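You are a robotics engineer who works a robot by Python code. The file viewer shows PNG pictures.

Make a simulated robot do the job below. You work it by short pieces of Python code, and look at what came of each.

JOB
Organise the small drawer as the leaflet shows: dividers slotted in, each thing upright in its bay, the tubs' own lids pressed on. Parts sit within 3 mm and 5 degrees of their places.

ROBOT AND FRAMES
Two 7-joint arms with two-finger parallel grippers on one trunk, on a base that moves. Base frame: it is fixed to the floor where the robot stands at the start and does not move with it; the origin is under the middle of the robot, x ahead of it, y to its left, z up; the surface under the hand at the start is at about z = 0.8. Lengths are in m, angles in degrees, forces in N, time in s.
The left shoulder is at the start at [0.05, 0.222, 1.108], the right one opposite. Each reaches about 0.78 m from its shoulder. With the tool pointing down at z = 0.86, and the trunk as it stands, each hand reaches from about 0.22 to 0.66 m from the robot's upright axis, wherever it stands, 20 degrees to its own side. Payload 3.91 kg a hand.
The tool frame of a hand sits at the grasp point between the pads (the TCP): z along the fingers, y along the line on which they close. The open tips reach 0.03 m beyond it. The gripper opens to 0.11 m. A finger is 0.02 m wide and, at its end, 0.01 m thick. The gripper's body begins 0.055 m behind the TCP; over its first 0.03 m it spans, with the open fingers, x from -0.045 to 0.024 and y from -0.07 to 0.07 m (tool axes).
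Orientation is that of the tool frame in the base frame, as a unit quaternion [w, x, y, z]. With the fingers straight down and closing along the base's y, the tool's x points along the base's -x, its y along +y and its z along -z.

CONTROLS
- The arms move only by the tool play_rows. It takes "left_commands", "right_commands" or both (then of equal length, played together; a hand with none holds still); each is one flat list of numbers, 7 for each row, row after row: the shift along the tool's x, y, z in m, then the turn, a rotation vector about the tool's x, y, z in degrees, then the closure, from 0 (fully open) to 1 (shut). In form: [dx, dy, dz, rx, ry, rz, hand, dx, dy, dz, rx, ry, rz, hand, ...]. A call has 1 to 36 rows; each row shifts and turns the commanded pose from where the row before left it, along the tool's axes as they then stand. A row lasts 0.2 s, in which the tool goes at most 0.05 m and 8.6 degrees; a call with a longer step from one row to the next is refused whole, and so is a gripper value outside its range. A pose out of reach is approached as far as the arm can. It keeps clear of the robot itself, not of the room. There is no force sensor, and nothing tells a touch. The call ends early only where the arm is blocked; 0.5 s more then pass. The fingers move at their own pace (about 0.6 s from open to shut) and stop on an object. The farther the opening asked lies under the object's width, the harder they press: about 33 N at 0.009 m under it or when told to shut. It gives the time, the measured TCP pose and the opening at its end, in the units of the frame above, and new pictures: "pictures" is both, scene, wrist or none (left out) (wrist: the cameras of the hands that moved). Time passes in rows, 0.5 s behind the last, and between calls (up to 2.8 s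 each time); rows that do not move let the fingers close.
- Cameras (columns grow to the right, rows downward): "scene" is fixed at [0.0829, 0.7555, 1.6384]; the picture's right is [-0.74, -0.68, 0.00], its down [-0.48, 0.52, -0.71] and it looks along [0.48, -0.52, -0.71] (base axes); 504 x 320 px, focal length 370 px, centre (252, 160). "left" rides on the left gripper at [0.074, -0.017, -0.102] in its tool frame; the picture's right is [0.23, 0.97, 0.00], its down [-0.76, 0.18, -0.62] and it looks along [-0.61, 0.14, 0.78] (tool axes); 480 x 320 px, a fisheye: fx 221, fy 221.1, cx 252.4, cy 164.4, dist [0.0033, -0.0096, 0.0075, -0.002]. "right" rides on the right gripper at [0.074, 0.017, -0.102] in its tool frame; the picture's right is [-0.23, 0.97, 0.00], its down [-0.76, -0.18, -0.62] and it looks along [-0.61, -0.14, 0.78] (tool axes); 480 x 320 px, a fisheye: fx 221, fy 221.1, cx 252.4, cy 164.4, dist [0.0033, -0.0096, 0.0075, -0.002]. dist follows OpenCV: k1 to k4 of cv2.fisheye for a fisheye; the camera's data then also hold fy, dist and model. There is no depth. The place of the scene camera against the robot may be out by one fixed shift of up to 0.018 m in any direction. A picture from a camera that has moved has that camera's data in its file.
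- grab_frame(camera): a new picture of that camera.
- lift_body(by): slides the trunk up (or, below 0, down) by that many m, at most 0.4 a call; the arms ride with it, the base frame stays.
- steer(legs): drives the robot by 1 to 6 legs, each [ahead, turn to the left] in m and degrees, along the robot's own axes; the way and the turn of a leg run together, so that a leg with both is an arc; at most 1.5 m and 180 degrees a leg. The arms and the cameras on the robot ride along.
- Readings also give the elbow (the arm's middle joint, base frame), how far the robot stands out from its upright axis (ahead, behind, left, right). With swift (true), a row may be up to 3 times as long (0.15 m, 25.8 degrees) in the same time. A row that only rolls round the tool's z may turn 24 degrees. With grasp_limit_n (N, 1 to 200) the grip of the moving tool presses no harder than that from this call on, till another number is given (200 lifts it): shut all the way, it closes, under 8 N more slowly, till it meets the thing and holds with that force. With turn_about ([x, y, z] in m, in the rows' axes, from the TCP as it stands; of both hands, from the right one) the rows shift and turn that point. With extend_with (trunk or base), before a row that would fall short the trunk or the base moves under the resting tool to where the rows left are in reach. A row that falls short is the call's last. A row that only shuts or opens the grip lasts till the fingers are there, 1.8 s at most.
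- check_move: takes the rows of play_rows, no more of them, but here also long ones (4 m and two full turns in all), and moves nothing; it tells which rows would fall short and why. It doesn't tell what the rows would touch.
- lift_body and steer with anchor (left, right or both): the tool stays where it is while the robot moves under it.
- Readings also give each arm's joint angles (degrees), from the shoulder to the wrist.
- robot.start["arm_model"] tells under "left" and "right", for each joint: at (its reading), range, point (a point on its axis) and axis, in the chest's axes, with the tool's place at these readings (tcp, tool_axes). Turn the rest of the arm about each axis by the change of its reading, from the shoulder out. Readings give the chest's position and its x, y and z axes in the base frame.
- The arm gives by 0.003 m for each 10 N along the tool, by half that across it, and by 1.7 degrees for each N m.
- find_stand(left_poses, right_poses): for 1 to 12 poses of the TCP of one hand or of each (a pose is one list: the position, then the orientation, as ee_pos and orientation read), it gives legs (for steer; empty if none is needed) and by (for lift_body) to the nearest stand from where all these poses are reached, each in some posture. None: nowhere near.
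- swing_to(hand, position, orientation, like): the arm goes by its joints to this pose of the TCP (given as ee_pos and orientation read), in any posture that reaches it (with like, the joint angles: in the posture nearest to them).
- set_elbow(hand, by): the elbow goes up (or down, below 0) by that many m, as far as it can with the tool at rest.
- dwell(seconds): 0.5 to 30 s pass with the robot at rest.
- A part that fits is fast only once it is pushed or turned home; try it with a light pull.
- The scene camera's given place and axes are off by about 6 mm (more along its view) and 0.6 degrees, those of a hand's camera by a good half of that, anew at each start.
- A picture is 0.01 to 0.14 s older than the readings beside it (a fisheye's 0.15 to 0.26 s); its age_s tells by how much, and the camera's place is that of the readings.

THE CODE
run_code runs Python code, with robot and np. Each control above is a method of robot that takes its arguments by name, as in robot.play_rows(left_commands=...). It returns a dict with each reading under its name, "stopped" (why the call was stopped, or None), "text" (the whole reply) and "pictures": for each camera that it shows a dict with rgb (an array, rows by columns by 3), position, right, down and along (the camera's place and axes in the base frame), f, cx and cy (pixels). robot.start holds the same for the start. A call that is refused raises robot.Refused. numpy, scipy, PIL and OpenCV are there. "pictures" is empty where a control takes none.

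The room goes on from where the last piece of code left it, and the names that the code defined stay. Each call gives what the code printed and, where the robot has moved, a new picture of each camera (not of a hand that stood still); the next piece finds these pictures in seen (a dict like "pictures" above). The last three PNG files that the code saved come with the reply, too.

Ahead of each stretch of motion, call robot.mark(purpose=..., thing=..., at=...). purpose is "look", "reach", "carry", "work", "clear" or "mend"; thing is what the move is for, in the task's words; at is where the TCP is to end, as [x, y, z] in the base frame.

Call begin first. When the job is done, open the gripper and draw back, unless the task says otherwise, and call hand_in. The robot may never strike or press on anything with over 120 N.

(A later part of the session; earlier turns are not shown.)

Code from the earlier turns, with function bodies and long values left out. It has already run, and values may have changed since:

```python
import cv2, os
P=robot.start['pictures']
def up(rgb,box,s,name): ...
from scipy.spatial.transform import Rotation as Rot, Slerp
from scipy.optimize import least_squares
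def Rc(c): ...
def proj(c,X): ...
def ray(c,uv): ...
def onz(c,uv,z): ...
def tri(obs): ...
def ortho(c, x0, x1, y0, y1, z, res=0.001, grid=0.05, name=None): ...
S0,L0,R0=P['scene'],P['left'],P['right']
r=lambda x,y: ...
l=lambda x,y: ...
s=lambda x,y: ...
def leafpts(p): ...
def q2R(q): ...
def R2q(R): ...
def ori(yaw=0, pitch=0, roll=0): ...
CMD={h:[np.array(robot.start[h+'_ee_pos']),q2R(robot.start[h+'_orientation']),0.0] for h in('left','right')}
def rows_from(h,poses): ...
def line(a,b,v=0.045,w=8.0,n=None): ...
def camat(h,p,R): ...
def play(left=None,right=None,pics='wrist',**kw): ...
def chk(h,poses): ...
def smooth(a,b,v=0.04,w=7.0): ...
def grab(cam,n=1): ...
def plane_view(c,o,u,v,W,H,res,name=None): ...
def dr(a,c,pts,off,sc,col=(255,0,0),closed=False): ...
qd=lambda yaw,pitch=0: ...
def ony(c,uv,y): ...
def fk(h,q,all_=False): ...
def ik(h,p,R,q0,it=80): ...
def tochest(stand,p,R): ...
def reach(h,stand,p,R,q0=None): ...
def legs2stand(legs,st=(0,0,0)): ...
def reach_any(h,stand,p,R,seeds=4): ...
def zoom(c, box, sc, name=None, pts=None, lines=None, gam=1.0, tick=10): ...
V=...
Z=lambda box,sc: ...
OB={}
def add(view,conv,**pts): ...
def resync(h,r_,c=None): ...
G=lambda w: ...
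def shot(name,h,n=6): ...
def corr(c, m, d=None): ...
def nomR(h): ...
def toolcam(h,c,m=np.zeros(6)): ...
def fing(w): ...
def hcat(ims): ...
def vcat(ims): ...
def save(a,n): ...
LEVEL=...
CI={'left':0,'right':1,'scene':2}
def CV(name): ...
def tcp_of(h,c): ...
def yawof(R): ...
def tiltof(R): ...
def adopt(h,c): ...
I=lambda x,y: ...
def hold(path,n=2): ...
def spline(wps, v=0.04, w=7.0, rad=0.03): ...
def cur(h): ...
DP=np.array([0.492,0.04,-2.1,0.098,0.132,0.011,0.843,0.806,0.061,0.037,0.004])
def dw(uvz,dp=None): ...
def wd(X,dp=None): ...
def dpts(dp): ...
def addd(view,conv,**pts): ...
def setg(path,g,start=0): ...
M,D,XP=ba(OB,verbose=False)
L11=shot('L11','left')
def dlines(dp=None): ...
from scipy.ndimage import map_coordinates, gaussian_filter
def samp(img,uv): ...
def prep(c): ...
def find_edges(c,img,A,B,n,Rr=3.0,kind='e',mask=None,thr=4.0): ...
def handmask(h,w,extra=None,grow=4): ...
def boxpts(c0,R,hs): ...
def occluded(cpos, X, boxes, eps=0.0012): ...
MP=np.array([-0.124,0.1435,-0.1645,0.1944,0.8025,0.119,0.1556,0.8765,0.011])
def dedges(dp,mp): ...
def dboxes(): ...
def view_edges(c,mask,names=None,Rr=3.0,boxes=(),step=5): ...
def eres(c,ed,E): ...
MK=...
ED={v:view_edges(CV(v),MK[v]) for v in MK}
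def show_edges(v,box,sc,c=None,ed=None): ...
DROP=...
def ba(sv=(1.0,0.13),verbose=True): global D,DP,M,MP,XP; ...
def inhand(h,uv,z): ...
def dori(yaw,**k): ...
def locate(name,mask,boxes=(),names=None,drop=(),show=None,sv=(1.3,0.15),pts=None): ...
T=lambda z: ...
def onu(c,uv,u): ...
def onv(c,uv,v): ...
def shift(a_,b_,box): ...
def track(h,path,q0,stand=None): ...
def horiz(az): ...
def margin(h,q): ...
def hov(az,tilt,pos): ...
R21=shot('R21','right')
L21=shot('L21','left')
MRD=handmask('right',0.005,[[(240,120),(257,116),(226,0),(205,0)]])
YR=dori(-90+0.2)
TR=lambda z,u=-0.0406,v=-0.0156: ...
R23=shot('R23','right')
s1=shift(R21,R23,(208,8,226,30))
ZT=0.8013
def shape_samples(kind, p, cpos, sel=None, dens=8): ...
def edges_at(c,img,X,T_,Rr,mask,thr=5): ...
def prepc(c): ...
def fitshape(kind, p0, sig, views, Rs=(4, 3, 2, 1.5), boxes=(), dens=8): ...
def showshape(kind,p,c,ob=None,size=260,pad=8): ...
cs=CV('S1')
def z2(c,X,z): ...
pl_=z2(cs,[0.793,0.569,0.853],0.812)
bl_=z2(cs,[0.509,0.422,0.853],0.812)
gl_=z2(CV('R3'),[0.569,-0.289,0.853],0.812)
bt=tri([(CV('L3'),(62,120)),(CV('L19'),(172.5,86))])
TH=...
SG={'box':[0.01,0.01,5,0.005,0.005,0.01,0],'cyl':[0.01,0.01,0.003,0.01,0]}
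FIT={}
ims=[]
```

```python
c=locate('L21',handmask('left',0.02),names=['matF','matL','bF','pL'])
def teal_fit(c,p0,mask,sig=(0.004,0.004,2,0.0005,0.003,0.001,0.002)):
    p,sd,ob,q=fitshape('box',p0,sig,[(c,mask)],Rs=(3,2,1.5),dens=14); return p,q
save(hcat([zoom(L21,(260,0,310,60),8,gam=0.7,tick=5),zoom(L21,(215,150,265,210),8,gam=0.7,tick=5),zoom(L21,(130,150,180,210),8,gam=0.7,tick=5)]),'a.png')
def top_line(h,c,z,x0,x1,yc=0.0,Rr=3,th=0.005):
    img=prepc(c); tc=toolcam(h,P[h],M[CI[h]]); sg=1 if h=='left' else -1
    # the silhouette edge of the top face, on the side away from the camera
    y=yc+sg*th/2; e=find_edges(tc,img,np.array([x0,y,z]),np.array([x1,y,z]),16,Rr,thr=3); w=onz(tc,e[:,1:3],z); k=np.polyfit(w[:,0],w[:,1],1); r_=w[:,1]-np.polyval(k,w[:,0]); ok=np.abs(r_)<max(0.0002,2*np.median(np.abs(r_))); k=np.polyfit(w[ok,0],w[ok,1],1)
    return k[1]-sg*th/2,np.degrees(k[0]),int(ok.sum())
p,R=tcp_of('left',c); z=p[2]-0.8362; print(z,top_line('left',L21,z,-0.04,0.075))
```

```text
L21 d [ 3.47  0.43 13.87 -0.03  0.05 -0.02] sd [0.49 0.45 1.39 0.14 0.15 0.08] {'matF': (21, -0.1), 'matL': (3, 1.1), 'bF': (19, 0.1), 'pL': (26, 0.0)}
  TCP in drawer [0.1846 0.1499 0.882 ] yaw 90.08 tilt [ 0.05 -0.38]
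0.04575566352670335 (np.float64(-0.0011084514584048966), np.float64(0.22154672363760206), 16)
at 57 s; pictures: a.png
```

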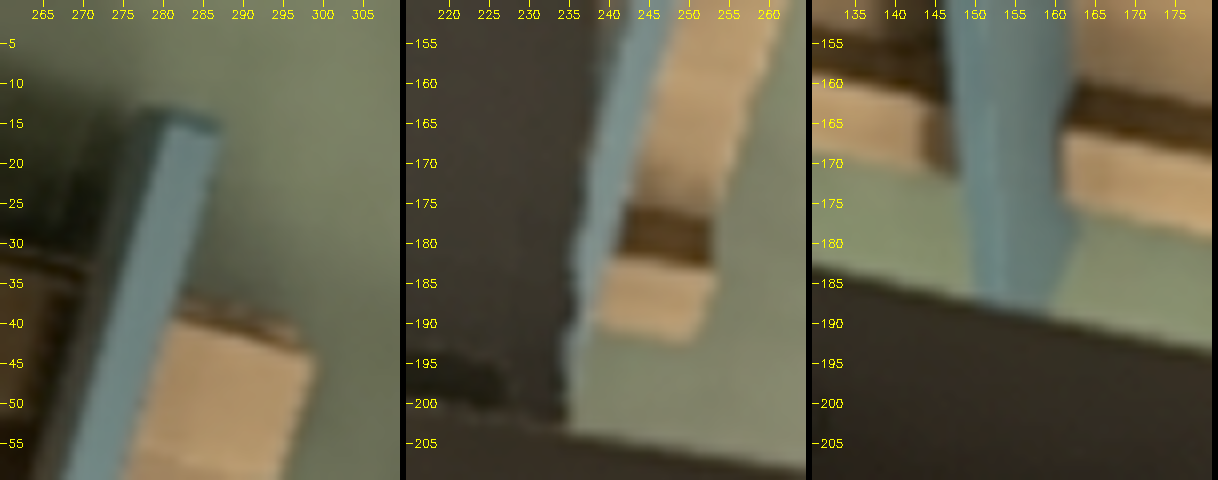

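```python
D.pop('L21'); ED.pop('L21')
p,R=tcp_of('left',CV('L21')); z=p[2]-0.8362; y0,dy,n=top_line('left',L21,z,-0.04,0.075); e=inhand('left',(283.8,15.7),z)[0]; print(z,y0,dy,n,e)
# right hand: seat, let go, go above the red box
robot.mark(purpose='work',thing='long divider',at=list(TR(0.845)[0]))
res=play(right=[TR(0.8425)],pics=None)
pr0=TR(0.8445)[0]; g=G(0.022)
rd=FIT['red']; YRed=ori(rd[2]-90); wait=np.array([rd[0],rd[1]-0.02,0.95])
robot.mark(purpose='clear',thing='long divider',at=list(wait))
res=play(right=[(pr0,YR,g)],pics=None)
pr=spline([cur('right'),(pr0+[0,0,0.05],YR,g),(pr0+[-0.01,-0.05,0.09],YR,g),(wait,YRed,g)],v=0.04)
pr=[(a,b,g if i<2 else G(0.08)) for i,(a,b,_) in enumerate(pr)]
p,R,gl=cur('left'); R2_=R*Rot.from_euler('z',dy,degrees=True); pg=p+R.apply([e[0]-0.0795,y0,z-0.007]); print(pg-p)
pl=[cur('left')]*(len(pr)-4)+[(pg+[0,0,0.035],R2_,gl),(pg+[0,0,0.015],R2_,gl),(pg+[0,0,0.004],R2_,gl),(pg,R2_,gl)]
print(robot.check_move(left_commands=rows_from('left',pl),right_commands=rows_from('right',pr))['text'])
robot.mark(purpose='reach',thing='short divider',at=list(pg))
res=play(left=pl,right=pr,pics=None)
res=play(left=[(pg,R2_,1.0)],pics=None,grasp_limit_n=15)
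L25=shot('L25','left'); R25=shot('R25','right')
zoom(L25,(200,0,340,220),4,'a.png',gam=0.7);
```

```text
0.05634197193179402 0.00037798695577572015 0.24816357169308265 16 [0.0817 0.0007 0.0563]
right t 57.7 pos [0.4548, 0.0299, 0.8468] err mm [2.2 2.4 4.3] rot err [ 0.39 -0.57  0.01] w 0.0045 j [79.0, 5.2, -109.7, 110.7, -108.8, 74.7, 2.0]
right t 58.3 pos [0.4524, 0.0277, 0.846] err mm [-0.2  0.2  1.5] rot err [ 0.39 -0.57  0.01] w 0.0217 j [78.9, 5.2, -109.8, 110.7, -108.9, 74.7, 2.0]
[-0.0005 -0.0022 -0.0493]
every row is in reach
left t 60.6 pos [0.6896, 0.1738, 0.8449] err mm [2.3 0.8 4.2] rot err [ 0.15 -0.33  0.46] w 0.0203 j [80.0, 51.9, -104.2, 98.3, -100.3, 69.2, -22.9]
right t 60.6 pos [0.3916, -0.2116, 0.9495] err mm [ 0.8 -0.4 -0.5] rot err [ 0.29 -0.49  0.34] w 0.0808 j [93.2, 63.5, -103.5, 139.0, -97.4, 81.6, -6.1]
left t 61.5 pos [0.6898, 0.1736, 0.8449] err mm [2.5 0.6 4.2] rot err [ 0.15 -0.33  0.3 ] w 0.0043 j [80.0, 51.9, -104.1, 98.3, -100.3, 69.2, -23.0]
L25 cam-derived minus cmd (mm) [ 0.  -0.2  3.4] rot [-32.21 -26.11  73.38]
R25 cam-derived minus cmd (mm) [-1.5  0.7 -0.4] rot [-27.23 -33.84  98.69]
at 62 s; pictures: scene, right, left, a.png
```

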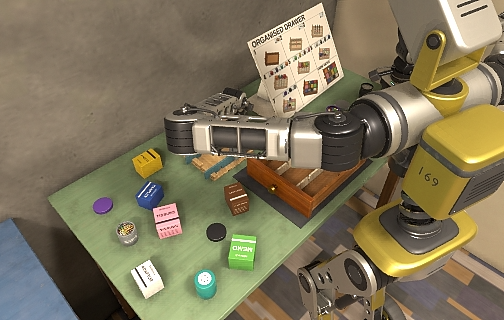

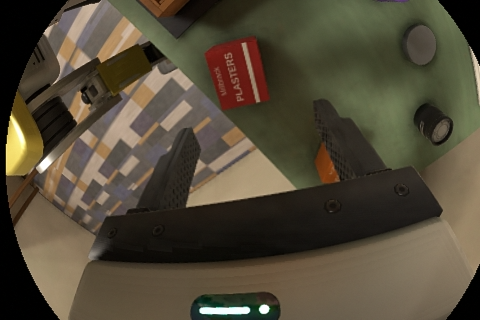

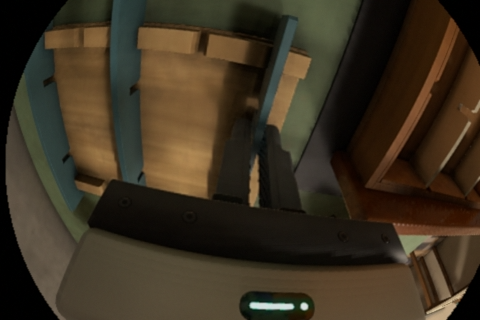

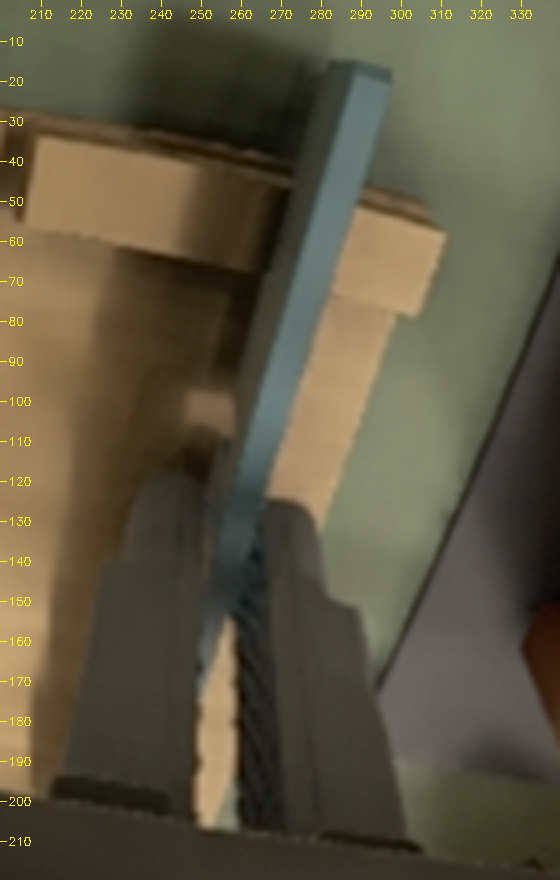

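```python
CMD['left'][0]=np.array(CMD['left'][0])+[0.001,0.0003,0.002]
def mixR(a,b,t): return Slerp([0,1],Rot.concatenate([a,b]))(t)
def teal_carry(vs,zh=0.895):
    p,R,_=cur('left'); Y0=dori(0); tg=dw([-0.02,vs,zh])
    robot.mark(purpose='carry',thing='short divider',at=list(dw([-0.02,vs,0.846])))
    a=[(p+[0,0,0.003],R,1.0),(p+[0,0,0.012],R,1.0),(p+[0,0,0.03],R,1.0)]
    mid=np.r_[dw([0.13,max(vs,0.0)+0.05,0])[:2],0.925]
    path=spline([a[-1],(p+[-0.008,-0.003,0.06],R,1.0),(mid,mixR(R,Y0,0.45),1.0),(tg+[0.008,0.005,0.025],mixR(R,Y0,0.96),1.0),(tg,Y0,1.0)],v=0.03,w=7.0)
    path=a+path; print(len(path),chk('left',path))
    low=[min((q[0]+q[1].apply([x,0,0.04]))[2] for x in(0.082,-0.122)) for q in path]; print(np.round(low,3))
    r_=play(left=path[:4],pics=None)
    if r_['left_width']>0.003: r_=play(left=hold(path[4:]),pics=None)
    return r_
res=teal_carry(-0.061)
L26=shot('L26','left')
MTD=handmask('left',0.005,[[(248,125),(270,128),(300,12),(280,10)]])
c=locate('L26',MTD)
zoom(c,(130,0,480,230),4,'a.png',gam=0.7,lines=dlines());
```

```text
19 every row is in reach
[0.806 0.815 0.833 0.848 0.864 0.868 0.872 0.875 0.879 0.883 0.885 0.884 0.883 0.883 0.882 0.881 0.88  0.87  0.855]
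left t 62.8 pos [0.6845, 0.1726, 0.8896] err mm [0.2 0.8 2. ] rot err [ 0.15 -0.33  0.46] w 0.0044 j [84.5, 54.2, -101.7, 102.9, -97.4, 74.9, -22.0]
left t 66.2 pos [0.4717, -0.0204, 0.8944] err mm [ 0.4 -1.8 -0.6] rot err [ 0.11 -0.23  0.03] w 0.0044 j [84.9, 14.4, -104.7, 115.1, -101.7, 78.0, -59.6]
L26 cam-derived minus cmd (mm) [-0.4 -0.1 -1.7] rot [-32.66 -26.    73.84]
L26 d [ 5.45  4.83 -2.13  0.76 -0.71 -0.99] sd [0.8  0.59 0.27 0.12 0.13 0.13] {'matN': (41, -0.0), 'matR': (35, 0.3), 'oN': (44, 0.1), 'oR': (33, -0.2), 'iN': (50, 0.1), 'pL': (22, -0.1), 'gN2': (5, -1.5), 'gLN': (2, -0.9), 'gLF': (1, 1.9)}
  TCP in drawer [-0.0197 -0.0574  0.8973] yaw 0.08 tilt [-1.27  0.26]
at 66 s; pictures: scene, left, a.png
```

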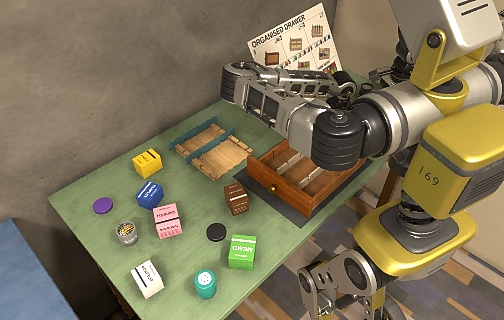

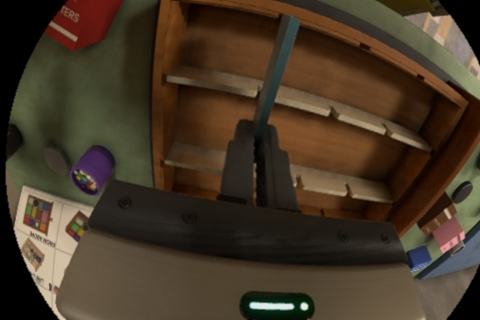

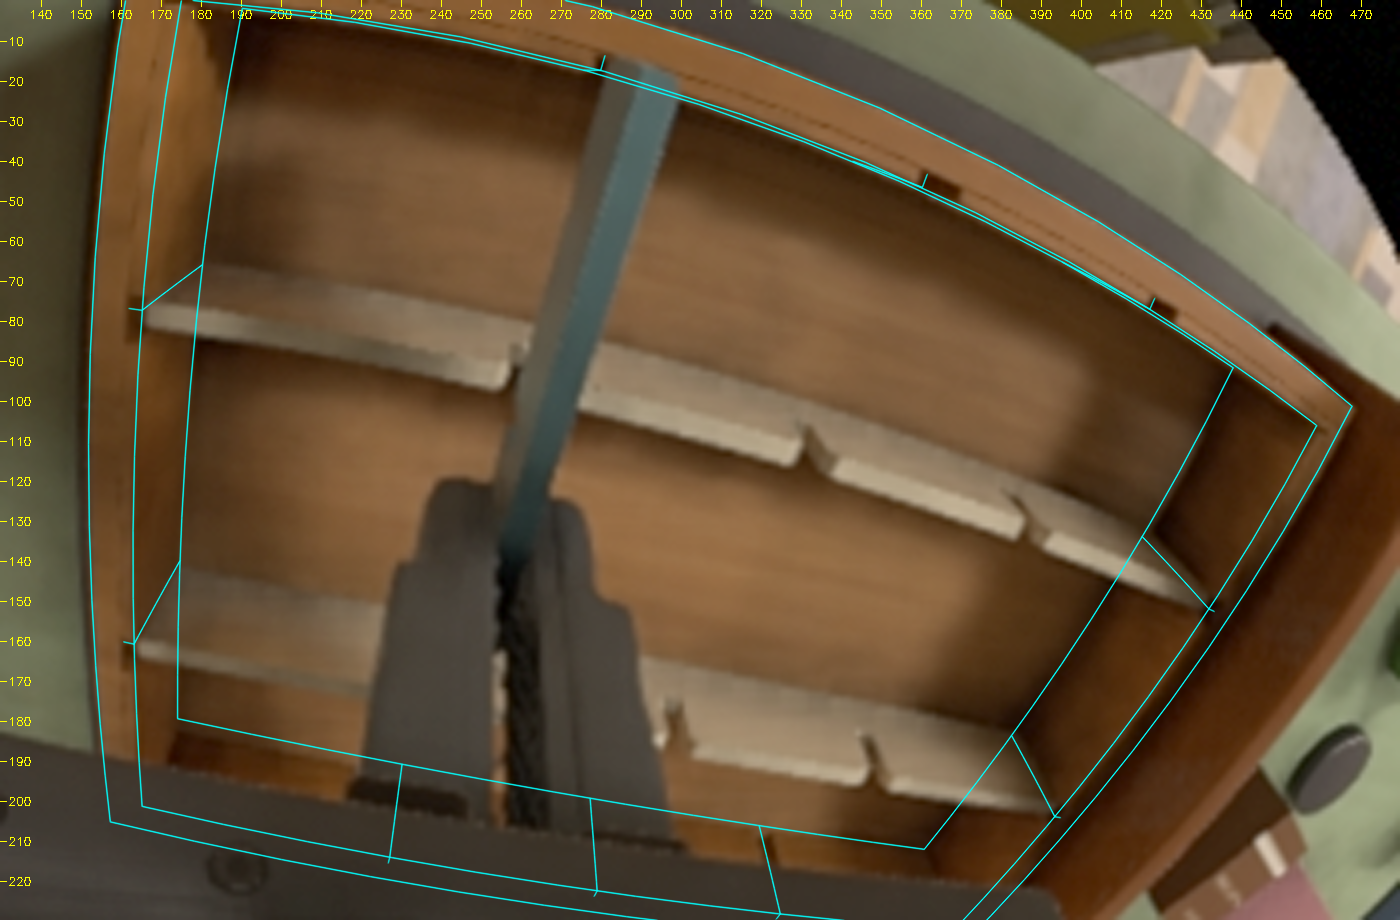

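```python
D.pop('L26'); ED.pop('L26')
z4=Z((130,0),4); ZD=0.8403
dp_=dpts(DP)
gp=[(dp_['@gbN1'],z4(943,180)),(dp_['@gbN2'],z4(1165,303)),(dp_['@gbRN'],z4(129,318)),(dp_['@gbRF'],z4(123,656)),
    (dw([-0.0406,0,ZD]),z4(816,462)),(dw([-0.0406,0.061,ZD]),z4(1032,536)),(dw([0.0406,0,ZD]),z4(680,747)),(dw([0.0406,0.061,ZD]),z4(874,780))]
c=locate('L26',MTD,names=['oN','iN','matN'],pts=gp); print((proj(c,[q[0] for q in gp])-[q[1] for q in gp]).round(1).tolist())
print(wd(onz(c,[q[1] for q in gp[4:]],ZD)),wd(onz(c,[q[1] for q in gp[:4]],DP[6])))
for z in(0.006,0.009): print(z,top_line('left',L26,z,0.02,0.072),inhand('left',[(295,19.5),(293.5,16)],z))
save(hcat([zoom(L26,(268,0,318,50),10,gam=0.6,tick=5),zoom(c,(140,0,290,190),3,gam=0.7,lines=dlines())]),'a.png')
```

```text
L26 d [ 0.45  1.63  0.81  0.79  0.1  -0.26] sd [0.55 0.49 0.29 0.14 0.13 0.12] {'matN': (41, -0.0), 'oN': (46, -0.0), 'iN': (51, 0.2)}
  TCP in drawer [-0.0196 -0.0606  0.893 ] yaw 0.02 tilt [-0.2   0.48]
[[0.0, 0.3], [0.1, 0.4], [-0.2, 0.4], [0.2, 1.0], [-0.3, -0.8], [0.1, -1.0], [-0.4, -0.3], [1.0, -0.3]]
[[-0.04    0.0005  0.8403]
 [-0.0396  0.0615  0.8403]
 [ 0.041   0.0006  0.8403]
 [ 0.0413  0.06    0.8403]] [[-0.1026 -0.0001  0.8459]
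 [-0.1026  0.0607  0.8459]
 [-0.041  -0.1353  0.8459]
 [ 0.0395 -0.1356  0.8459]]
0.006 (np.float64(-0.0016993810724496017), np.float64(1.2186675161866523), 13) [[ 0.0798 -0.0002  0.006 ]
 [ 0.0813 -0.0013  0.006 ]]
0.009 (np.float64(-0.0011145651316972892), np.float64(1.224281737459666), 14) [[ 0.0799  0.0004  0.009 ]
 [ 0.0814 -0.0008  0.009 ]]
at 66 s; pictures: a.png
```

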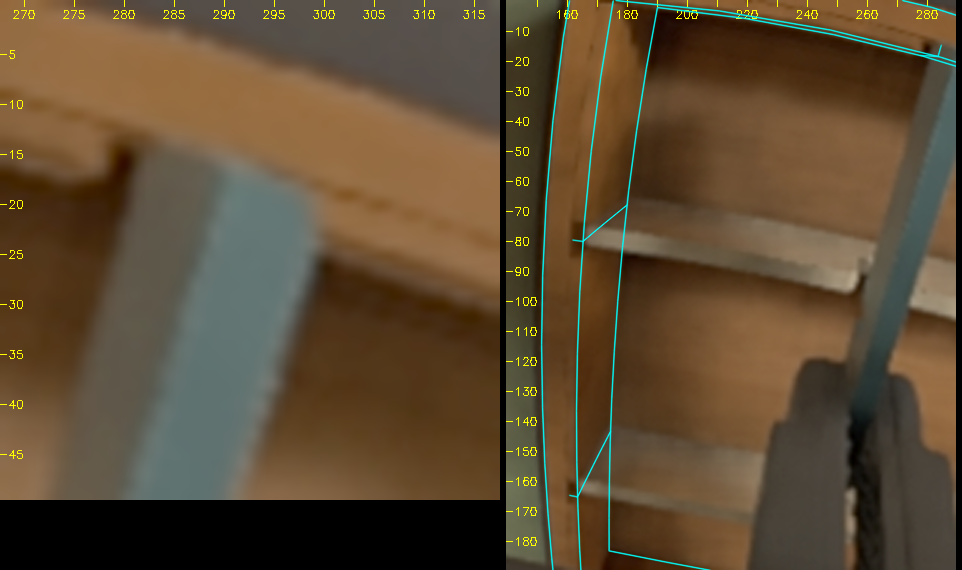

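```python
tc=toolcam('left',L26,M[0]); 
def divlines(z,x0=0.012,x1=0.082,th=0.0025,H=0.0315): return [[[x0,th,z],[x1,th,z]],[[x0,-th,z],[x1,-th,z]],[[x0,-th,z+H],[x1,-th,z+H]]]
save(hcat([zoom(toolcam('left',cc,M[0]),(240,5,310,145),6,gam=0.6,lines=divlines(0.007)) for cc in(L11,L25,L26)]),'a.png')
```

```text
at 66 s; pictures: a.png
```

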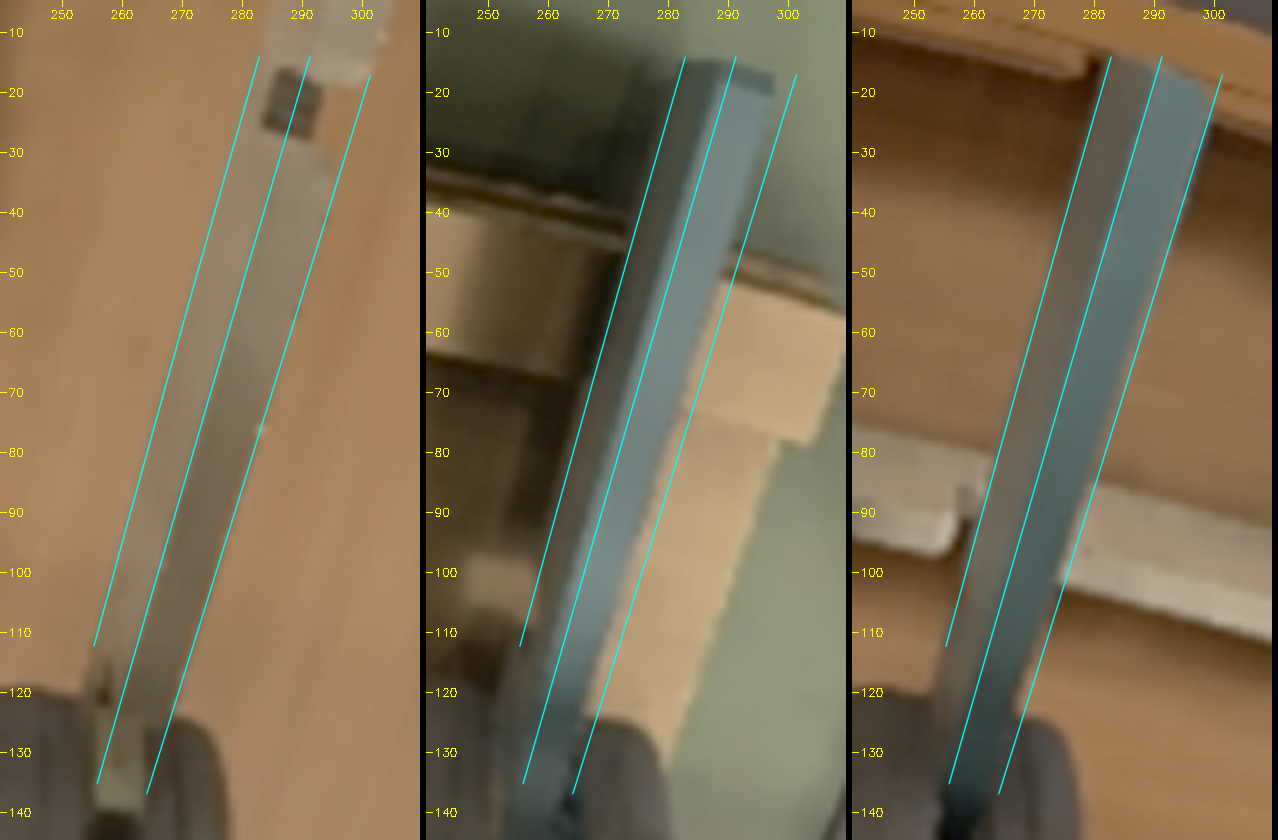

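```python
ZF=0.8088; DP[7]=0.8142
addd('L26',z4,gbN1=(943,180),gbN2=(1165,303),gbRN=(129,318),gbRF=(123,656))
add('L26',z4,cN1=(816,462),cN2=(1032,536),cF1=(680,747),cF2=(874,780))
addd('R21',I,gbN2=(141.6,40),gbN1=(172,111),gbF1=(422.8,68.7),gbF0=(415,131))
add('R21',I,cF1=(357.5,70.5),cF0=(357,138.5))
add('L17',Z((130,0),4),cF0=(1325,333),cF1=(1214,544),cF2=(1090,725))
LEVEL.append(['cF0','cF1','cF2'])
OB['cN1']['R24']=np.array([247.1,121.0]); 
for v in('L12','L13','L14','L15','R14','R22'): ED.pop(v,None)
DROP.update({'R21':['gN0','gN1','gN2'],'R24':['gN0','gN1','gN2'],'L11':['gN0','gN1','gN2'],'L7':['matN','gN0','gN1','gN2']})
M_old=M.copy(); D_old=dict(D); DP_old=DP.copy()
ba()
for k in('cF0','cF1','cF2','cN1','c2n1','t1R'): print(k,wd(XP[k]))
p,R=tcp_of('left',CV('L26')); print(wd(p),yawof(R)-DP[2],tiltof(R))
```

```text
L0 rms 0.46 0.41 [-0.22  0.4  -0.87 -0.    0.01 -0.01] [] {'matR': 0.6}
L11 rms 0.55 0.50 [ 0.12  0.55  0.67 -0.04  0.03  0.02] [] {}
L17 rms 0.16 0.00 [ 0.09 -0.57 -0.    0.05  0.   -0.02] [] {}
L26 rms 0.23 0.58 [ 0.36  0.48 -0.4   0.04  0.16 -0.11] [] {}
L3 rms 0.41 0.35 [-0.69  0.27  0.27  0.03 -0.09 -0.06] [('matFL', [-0.1, 1.1]), ('@flFL', [1.6, 0.5])] {}
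L4 rms 0.33 0.80 [-1.18  0.3  -1.67  0.06  0.01 -0.13] [] {}
L5 rms 0.19 0.00 [-1.45  5.07 -5.57 -0.12  0.25  0.21] [] {}
L7 rms 0.49 0.27 [ 0.03 -0.88  0.41  0.02 -0.11  0.07] [('@gfN1', [0.1, 1.4])] {}
L8 rms 0.40 0.73 [-0.18  0.21 -0.45 -0.25  0.03  0.04] [] {}
R0 rms 0.42 0.38 [ 0.55 -0.04 -0.24  0.03  0.23 -0.02] [('@gfLN', [0.4, -1.0])] {'gLF': -0.5}
R2 rms 0.16 0.33 [-0.35  0.18  0.74 -0.13 -0.17  0.23] [] {}
R21 rms 0.50 0.23 [-0.07 -0.26  0.62 -0.03 -0.09 -0.05] [('@gbN1', [-0.4, 1.1])] {}
R24 rms 0.02 0.39 [ 0.19 -0.47  0.87 -0.02 -0.08 -0.01] [] {}
R3 rms 0.43 0.50 [ 0.44 -0.1  -0.76  0.07  0.1   0.1 ] [('@gbF1', [-1.1, 0.4])] {}
S1 rms 0.20 0.00 [0.] [] {}
S3 rms 0.32 0.44 [0.] [] {}
cost 316.52393291935016 F [-0.904   1.4514  0.3343  4.0028 -0.2343]
[[-1.78 -1.43 -2.85 -0.11  0.09 -0.2 ]
 [-0.6   2.66  5.49 -0.12  0.05  0.24]
 [ 6.95 -1.42  7.8   0.01 -0.18  0.12]]
[[0.3  0.64 1.1  0.08 0.1  0.1 ]
 [0.45 0.71 1.18 0.1  0.13 0.11]
 [4.51 4.23 2.86 0.21 0.23 0.15]]
{'cx': 0.494, 'cy': 0.0416, 'yaw': -2.2686, 'a': 0.0996, 'b': 0.1326, 't': 0.0103, 'zt': 0.846, 'zf': 0.8141, 's': 0.0609, 'c': 0.0407, 'gd': 0.0027} [0.42 0.45 1.05 0.24 0.34 0.08 1.18 1.24 0.2  0.26 0.13]
{'mu0': -0.1254, 'mu1': 0.1437, 'mv0': -0.1659, 'mv1': 0.1945, 'mz': 0.802, 'pu': 0.0755, 'pv': 0.1562, 'pz': 0.8761, 't2': 0.0103}
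cF0 [ 0.0415 -0.0608  0.8416]
cF1 [0.0416 0.0008 0.8417]
cF2 [0.0424 0.0613 0.8416]
cN1 [-0.0399  0.0006  0.8414]
c2n1 [0.325  0.1616 0.8359]
t1R [0.1889 0.0598 0.8359]
[-0.0203 -0.0607  0.8942] -0.10443969456876045 [ 0.0844 -0.2181]
at 66 s; pictures: none, as the robot has not moved
```

```python
MP[5]=0.119; DP[7]=ZF; ZD=0.8413
def locate(name,mask,boxes=(),names=None,drop=(),sv=(1.3,0.13),pts=None,Rs=(3.0,2.0,2.0)):
    h,c0=V[name]; d=np.zeros(6); E=dedges(DP,MP); sv_=np.array([sv[0]]*3+[sv[1]]*3)
    if pts: d=least_squares(lambda x:np.r_[((proj(corr(c0,M[CI[h]],x),[q[0] for q in pts])-np.array([q[1] for q in pts]))/0.5).ravel(),x/sv_],d).x
    for Rr in Rs:
        ed={k:o for k,o in view_edges(corr(c0,M[CI[h]],d),mask,names,Rr,boxes).items() if k not in drop and k[0]!='g'}
        def f(x):
            c=corr(c0,M[CI[h]],x[:6]); o=[(e-x[6+i]*0.3)/0.8 for i,e in enumerate(eres(c,ed,E).values())]+[x[:6]/sv_,x[6:]]
            if pts: o.append(((proj(c,[q[0] for q in pts])-np.array([q[1] for q in pts]))/0.5).ravel())
            return np.concatenate(o)
        r_=least_squares(f,np.r_[d,np.zeros(len(ed))],loss='soft_l1',f_scale=1.5); d=r_.x[:6]
    D[name]=d; LED[name]=ed; MK[name]=mask; c=CV(name); p,R=tcp_of(h,c)
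    print(name,'d',d.round(2),'sd',np.sqrt(np.diag(np.linalg.inv(r_.jac.T@r_.jac)))[:3].round(2),{k:(len(e),round(float(np.median(e)),1)) for k,e in eres(c,ed,E).items()}, '' if not pts else (proj(c,[q[0] for q in pts])-[q[1] for q in pts]).round(1).tolist())
    print('  TCP in drawer',wd(p),'yaw %.2f'%(yawof(R)-DP[2]),'tilt',tiltof(R).round(2)); return c
LED={}
ev=dw([0,1,0])-dw([0,0,0]); eu=dw([1,0,0])-dw([0,0,0])
def teal_insert(name,u,v,yaw=0.0):
    c0=V[name][1]; Y0=dori(yaw); T=lambda z:(dw([u,v,z]),Y0,1.0)
    robot.mark(purpose='work',thing='short divider',at=list(T(0.847)[0]))
    r_=play(left=hold([T(0.889),T(0.885),T(0.881),T(0.877),T(0.872)],1),pics=None)
    c1=shot(name+'a','left'); s1=shift(c0,c1,(282,22,300,50)); print('in hand',s1,top_line('left',c1,0.008,0.045,0.072),top_line('left',c0,0.008,0.045,0.072))
    return T,c1
adopt('left',CV('L26'))
TT,c1=teal_insert('L26',-0.0203,-0.0604,0.1)
save(hcat([zoom(cc,(230,0,330,145),5,gam=0.6) for cc in(L26,c1)]),'a.png')
```

```text
adopt: shift [ 0.1  0.4 -0.8] rot [ 0.08 -0.22 -0.05]
left t 67.5 pos [0.4713, -0.0186, 0.8722] err mm [-0.1 -0.7  0.2] rot err [-0.   -0.11  0.22] w 0.0044 j [82.5, 14.0, -106.8, 113.5, -104.6, 76.3, -59.3]
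L26a cam-derived minus cmd (mm) [ 0.4 -0.7 -0.3] rot [-32.89 -25.85  73.5 ]
in hand (array([-0.27,  2.16], dtype=float32), 0.953) (np.float64(-0.00167742886289472), np.float64(1.6201937252534404), 16) (np.float64(-0.0020185391839712265), np.float64(1.7835950805257623), 16)
at 68 s; pictures: scene, left, a.png
```

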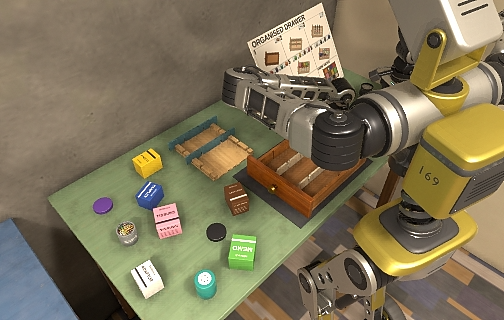

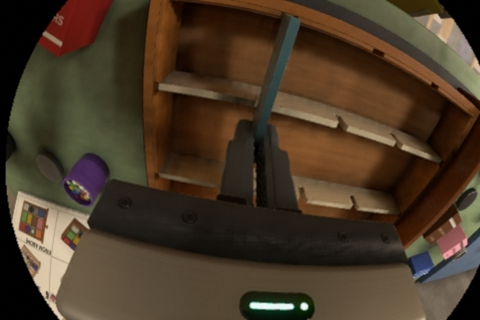

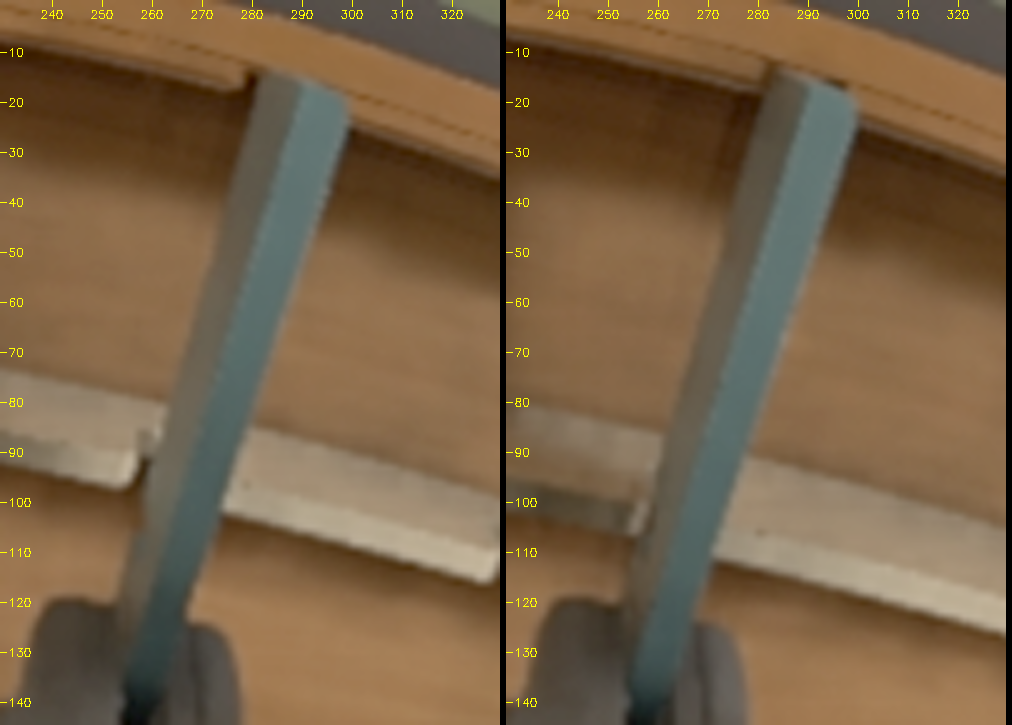

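```python
res=play(left=hold([TT(0.863),TT(0.854),TT(0.848),TT(0.8435)],1),pics=None)
L27=shot('L27','left'); print(top_line('left',L27,0.008,0.045,0.072))
zoom(L27,(130,0,420,200),4,'a.png',gam=0.6);
```

```text
left t 68.6 pos [0.4715, -0.0197, 0.8495] err mm [ 0.1 -1.8  6. ] rot err [ 0.11 -0.46  0.22] w 0.0047 j [80.1, 13.4, -108.9, 111.5, -107.6, 74.5, -59.7]
L27 cam-derived minus cmd (mm) [-0.5 -1.9  6.1] rot [-32.82 -26.13  73.54]
(np.float64(-0.0012792025329825584), np.float64(0.8500329666799352), 16)
at 69 s; pictures: scene, left, a.png
```

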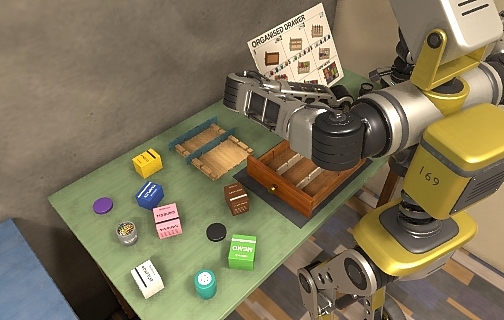

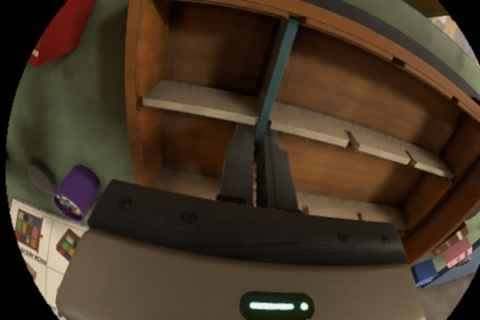

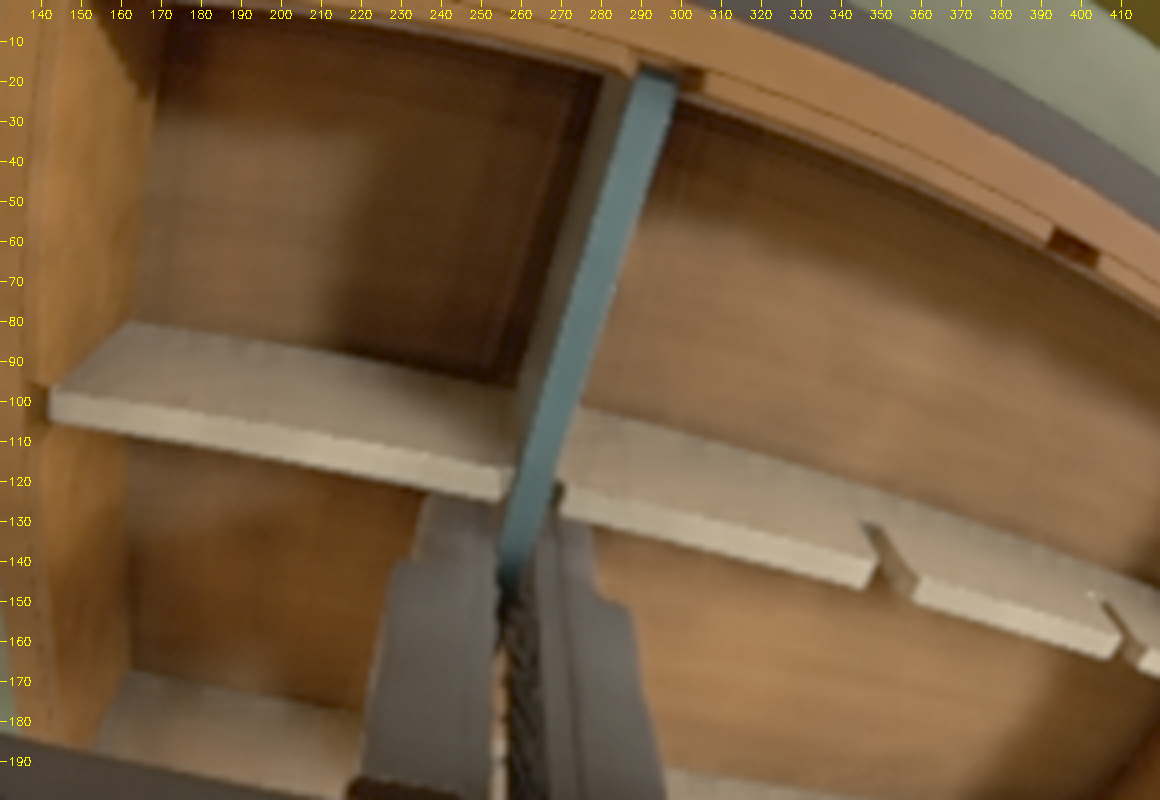

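```python
def teal_release_and_hover(T,u_rack,zs=0.848):
    g=G(0.021); p,Y0,_=T(zs); tg=dw([u_rack,0.1405,0.885]); YL=dori(90)
    robot.mark(purpose='clear',thing='short divider',at=list(p+[0,0,0.05]))
    play(left=[(p,Y0,g)],pics=None)
    path=spline([(p,Y0,g),(p+[0,0,0.04],Y0,g),(p+[0.04,0.02,0.07],mixR(Y0,YL,0.15),g),(tg+[-0.03,-0.01,0.025],mixR(Y0,YL,0.92),g),(tg,YL,g)],v=0.04,w=7.5)
    print(len(path),chk('left',path+[(tg-[0,0,0.042],YL,g)]))
    return path,tg
path,tg=teal_release_and_hover(TT,0.280)
robot.mark(purpose='reach',thing='short divider',at=list(tg-[0,0,0.042]))
res=play(left=hold(path),pics=None)
L28=shot('L28','left')
p,R=tcp_of('left',CV('L28')); z=p[2]-0.836; print(wd(p),z,top_line('left',L28,z,-0.03,0.072))
zoom(L28,(200,0,340,220),4,'a.png',gam=0.7);
```

```text
left t 69.3 pos [0.4716, -0.0193, 0.8491] err mm [ 0.2 -1.4  1.1] rot err [ 0.11 -0.46  0.22] w 0.0206 j [80.0, 13.4, -109.1, 111.4, -107.8, 74.4, -59.6]
14 every row is in reach
left t 72.6 pos [0.7805, 0.1718, 0.8868] err mm [1.1 0.9 1.8] rot err [ 0.16 -0.17 -0.  ] w 0.0206 j [83.1, 43.8, -99.2, 75.2, -91.6, 75.3, -39.9]
L28 cam-derived minus cmd (mm) [ 0.  -0.1  0.7] rot [-32.58 -26.12  73.43]
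[0.2803 0.141  0.8861] 0.050114120493555236 (np.float64(-1.51467523314768e-05), np.float64(0.30419235465065925), 15)
at 73 s; pictures: scene, left, a.png
```

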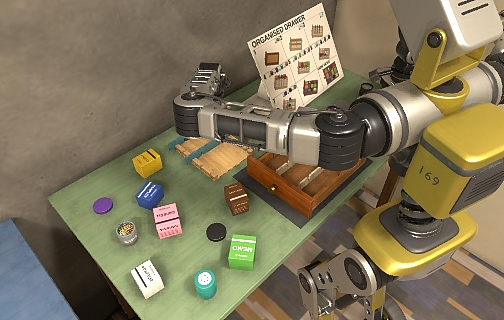

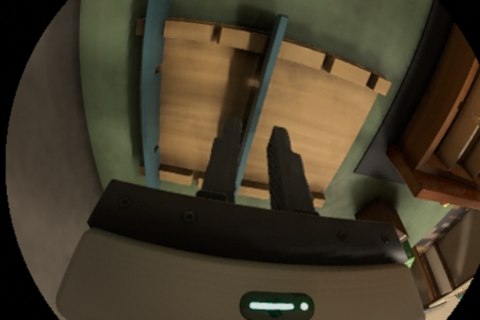

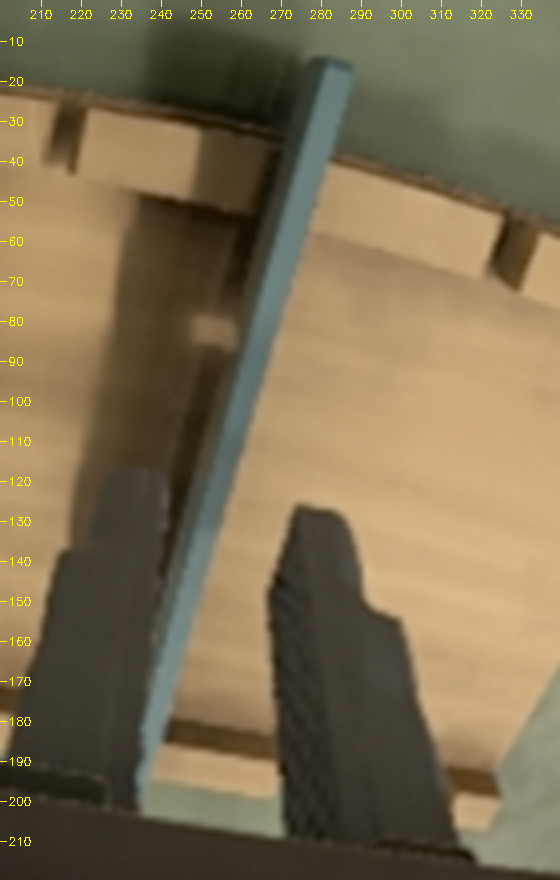

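```python
def teal_pick(name,uv_end):
    c=V[name][1]; p,R=tcp_of('left',CV(name)); z=p[2]-0.836; y0,dy,n=top_line('left',c,z,-0.03,0.072); e=inhand('left',uv_end,z)[0]
    p,R,gl=cur('left'); R2_=R*Rot.from_euler('z',dy*0.7,degrees=True); pg=p+R.apply([e[0]-0.0795,y0+0.0002,z-0.0065]); print(e,pg-p)
    robot.mark(purpose='reach',thing='short divider',at=list(pg))
    play(left=[(pg+[0,0,0.028],R2_,gl),(pg+[0,0,0.008],R2_,gl),(pg,R2_,gl)],pics=None)
    return play(left=[(pg,R2_,1.0)],pics=None,grasp_limit_n=15)
res=teal_pick('L28',(284,16.5))
res=teal_carry(0.0)
L29=shot('L29','left')
zoom(CV('L29'),(100,0,460,230),4,'a.png',gam=0.7);
```

```text
[ 0.0808 -0.      0.0501] [-0.0002 -0.0013 -0.0436]
left t 73.6 pos [0.7787, 0.1698, 0.8444] err mm [-0.5  0.2  3. ] rot err [ 0.32 -0.17  0.21] w 0.0206 j [78.3, 41.6, -100.0, 71.4, -93.2, 70.5, -40.8]
left t 74.5 pos [0.7788, 0.1698, 0.8442] err mm [-0.4  0.2  2.8] rot err [ 0.24 -0.25  0.21] w 0.0045 j [78.3, 41.6, -100.0, 71.4, -93.3, 70.5, -40.8]
19 every row is in reach
[0.804 0.813 0.831 0.846 0.863 0.867 0.871 0.875 0.879 0.882 0.885 0.884 0.883 0.883 0.882 0.881 0.88  0.87  0.855]
left t 75.8 pos [0.7753, 0.1679, 0.8884] err mm [ 0.1 -0.2  2. ] rot err [ 0.23 -0.41  0.29] w 0.0042 j [82.9, 44.1, -98.6, 76.7, -92.3, 75.7, -38.8]
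left t 79.2 pos [0.4733, 0.0414, 0.8965] err mm [-0.8 -1.   1.5] rot err [ 0.11 -0.23  0.55] w 0.0042 j [84.8, 25.9, -106.0, 126.6, -105.0, 78.6, -58.6]
L29 cam-derived minus cmd (mm) [-1.7 -2.8 -1. ] rot [-32.78 -25.66  73.32]
at 79 s; pictures: scene, left, a.png
```

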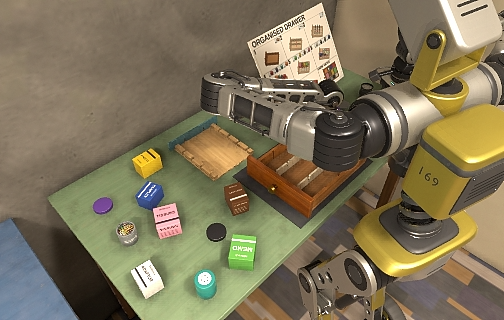

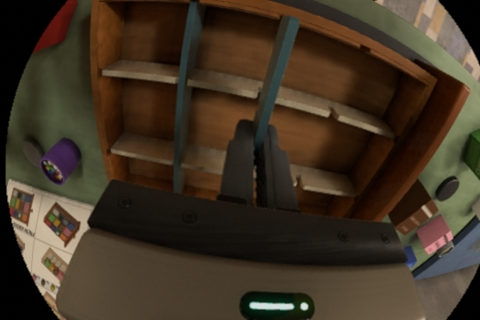

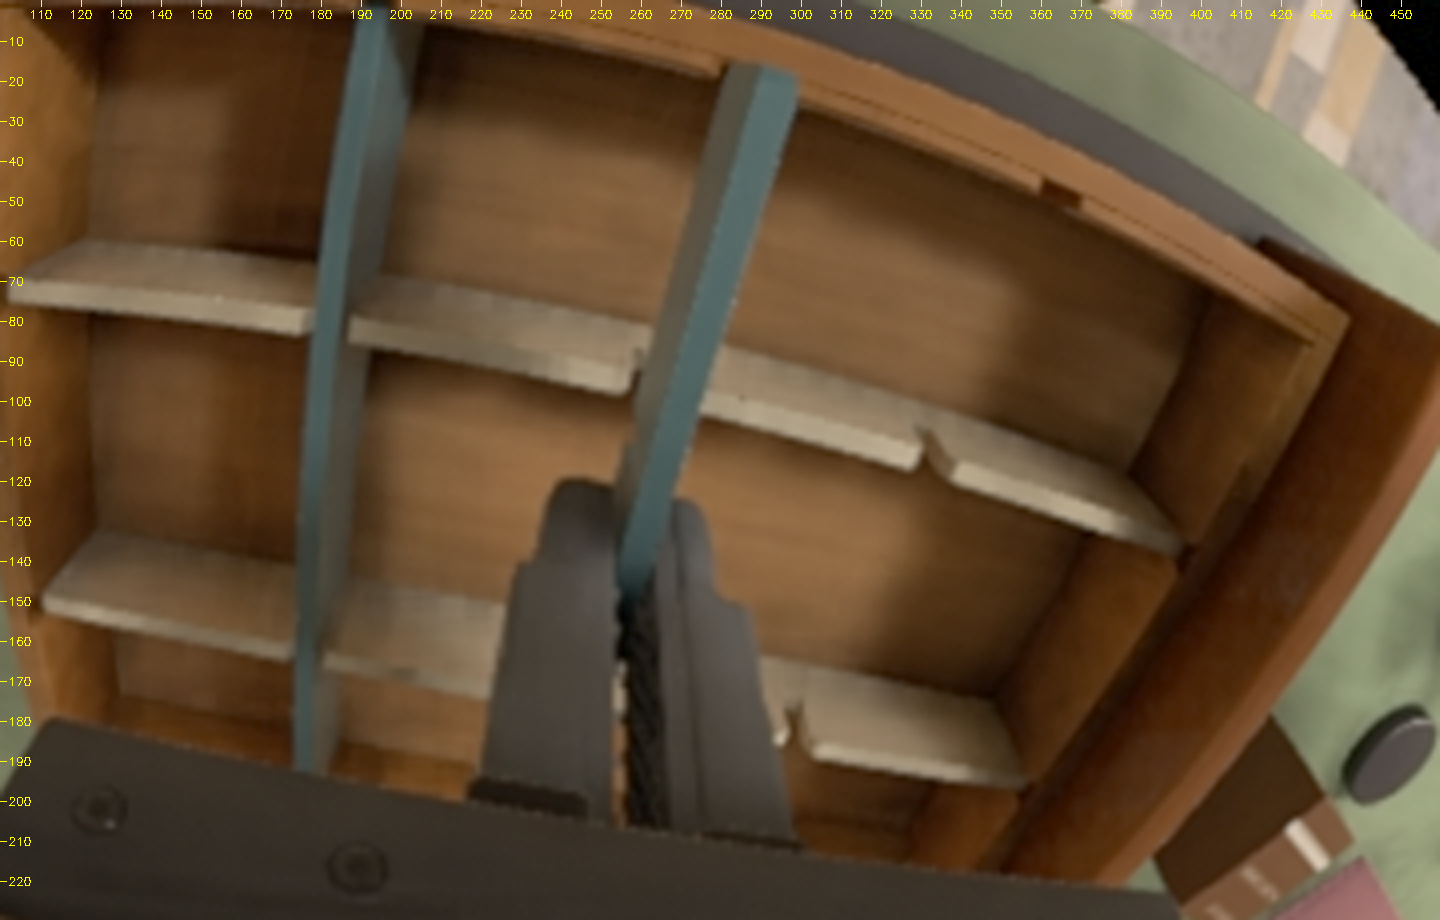

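```python
dedges0=dedges; TEAL=[-0.0609]; CU={'F':0.0413,'N':-0.0401}
def dedges(dp,mp):
    E=dedges0(dp,mp); a,b=dp[3:5]; vs=[-b,-0.0609,0,0.0609,b]; us=[-a,CU['N'],CU['F'],a]
    for n_,u in CU.items():
        for i in range(4):
            for sg,sn in((1,'+'),(-1,'-')): E['c%s%s%d'%(n_,sn,i)]=dw([[u+sg*0.0025,vs[i]+0.007,ZD],[u+sg*0.0025,vs[i+1]-0.007,ZD]],dp)
    for j,v in enumerate(TEAL):
        for sg,sn in((1,'+'),(-1,'-')): E['t%d%s'%(j,sn)]=dw([[-a+0.004,v+sg*0.0025,ZD],[a-0.004,v+sg*0.0025,ZD]],dp)
    return E
def autonames(c):
    cu=wd(c['position']); a,b,t=DP[3:6]; N=['oN' if cu[0]>-a-t else 'bN','oF' if cu[0]<a+t else 'bF','iN']
    if cu[1]>-b+0.01: N.append('oR')
    if cu[0]>a: N.append('iF')
    for n_,u in CU.items():
        N+=['c%s%s%d'%(n_,'+' if cu[0]<u else '-',i) for i in range(4)]
    for j,v in enumerate(TEAL): N+=['t%d+'%j,'t%d-'%j] if abs(cu[1]-v)>0.015 else ['t%d%s'%(j,'+' if cu[1]<v else '-')]
    return N
z4=Z((100,0),4); dp_=dpts(DP)
gp=[(dp_['@gbN2'],z4(1062,186)),(dw([CU['N'],0.0612,ZD]),z4(935,466)),(dw([CU['F'],0.0612,ZD]),z4(800,748)),(dw([CU['N'],-0.0606,ZD]),z4(328,322)),(dw([CU['F'],-0.0606,ZD]),z4(307,657))]
c=locate('L29',MTD,names=autonames(CV('L29')))
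c=locate('L29',MTD,names=autonames(CV('L29')),pts=gp)
print(inhand('left',z4(775,68),0.008),top_line('left',L29,0.008,0.045,0.072))
save(hcat([zoom(toolcam('left',cc,M[0]),(240,5,310,145),5,gam=0.6,lines=divlines(0.008)) for cc in(L26,L29)]),'a.png')
```

```text
L29 d [ 2.33  1.04 -0.08  0.02 -0.12  0.05] sd [0.44 0.41 0.34] {'oN': (34, 0.3), 'oR': (33, 0.6), 'iN': (42, 0.3), 'cF+0': (10, 0.1), 'cF+1': (4, 0.2), 'cF+3': (7, -0.1), 'cN+0': (12, -0.3), 'cN+1': (12, -0.1), 'cN+2': (8, -0.1), 'cN+3': (10, -0.1), 't0+': (27, -0.1), 't0-': (33, -0.5)} 
  TCP in drawer [-0.0212 -0.      0.895 ] yaw 0.24 tilt [ 0.08 -0.18]
L29 d [ 2.2   1.    0.24  0.03 -0.13  0.03] sd [0.41 0.35 0.26] {'oN': (34, 0.1), 'oR': (33, 0.6), 'iN': (41, 0.1), 'cF+0': (10, 0.1), 'cF+1': (4, 0.3), 'cF+3': (7, -0.0), 'cN+0': (12, -0.4), 'cN+1': (12, -0.2), 'cN+2': (9, -0.1), 'cN+3': (10, -0.1), 't0+': (27, -0.2), 't0-': (33, -0.5)} [[0.2, 0.4], [-0.2, -0.3], [-1.1, -0.2], [0.1, 0.8], [-0.1, 0.1]]
  TCP in drawer [-0.021  -0.0001  0.8947] yaw 0.26 tilt [ 0.05 -0.17]
[[ 0.0808 -0.0012  0.008 ]] (np.float64(-0.00039297506644396865), np.float64(0.40911611781000545), 16)
at 79 s; pictures: a.png
```

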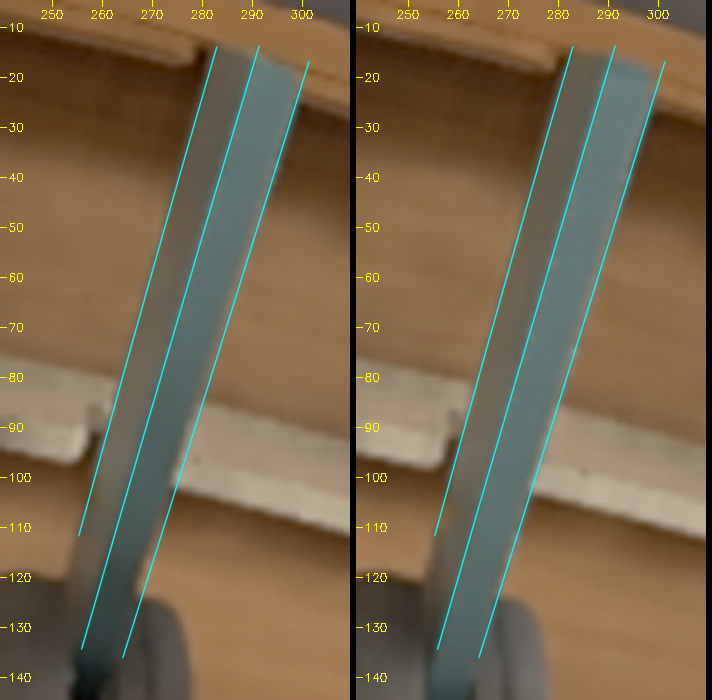

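```python
def teal_push(u,v,name,yaw=0.0):
    Y0=dori(yaw); T=lambda z:(dw([u,v,z]),Y0,1.0)
    robot.mark(purpose='work',thing='short divider',at=list(T(0.847)[0]))
    r_=play(left=[T(0.889),T(0.885),T(0.881),T(0.877),T(0.873)],pics=None)
    c1=shot(name+'a','left'); y0,dy,n=top_line('left',c1,0.008,0.045,0.072); yy=y0+np.radians(dy)*0.06; print('top y at 60 mm',round(yy*1000,2))
    if r_['left_ee_pos'][2]-0.873<0.003 and abs(yy)<0.0008:
        r_=play(left=hold([T(0.863),T(0.854),T(0.848),T(0.8445)],1),pics=None); c1=shot(name+'b','left'); print('pushed home')
    return T,c1
adopt('left',c)
TT,c1=teal_push(-0.0208,0.0004,'L29',0.1)
zoom(c1,(130,0,420,200),4,'a.png',gam=0.6);
```

```text
adopt: shift [-1.  -0.1 -0.3] rot [ 0.05 -0.17  0.26]
left t 80.7 pos [0.474, 0.0414, 0.8746] err mm [ 0.7 -1.4  1.6] rot err [ 0.22 -0.23 -0.01] w 0.0042 j [83.4, 25.4, -108.9, 125.2, -107.9, 76.3, -59.1]
L29a cam-derived minus cmd (mm) [-0.1 -0.7  0.9] rot [-32.78 -25.88  73.88]
top y at 60 mm 0.07
left t 81.7 pos [0.4743, 0.0418, 0.8477] err mm [ 1.  -1.   3.2] rot err [ 0.22 -0.23 -0.01] w 0.0042 j [80.3, 24.7, -111.3, 122.6, -111.9, 74.3, -59.5]
L29b cam-derived minus cmd (mm) [ 0.2 -0.3  2.5] rot [-32.71 -25.86  73.82]
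pushed home
at 82 s; pictures: scene, left, a.png
```

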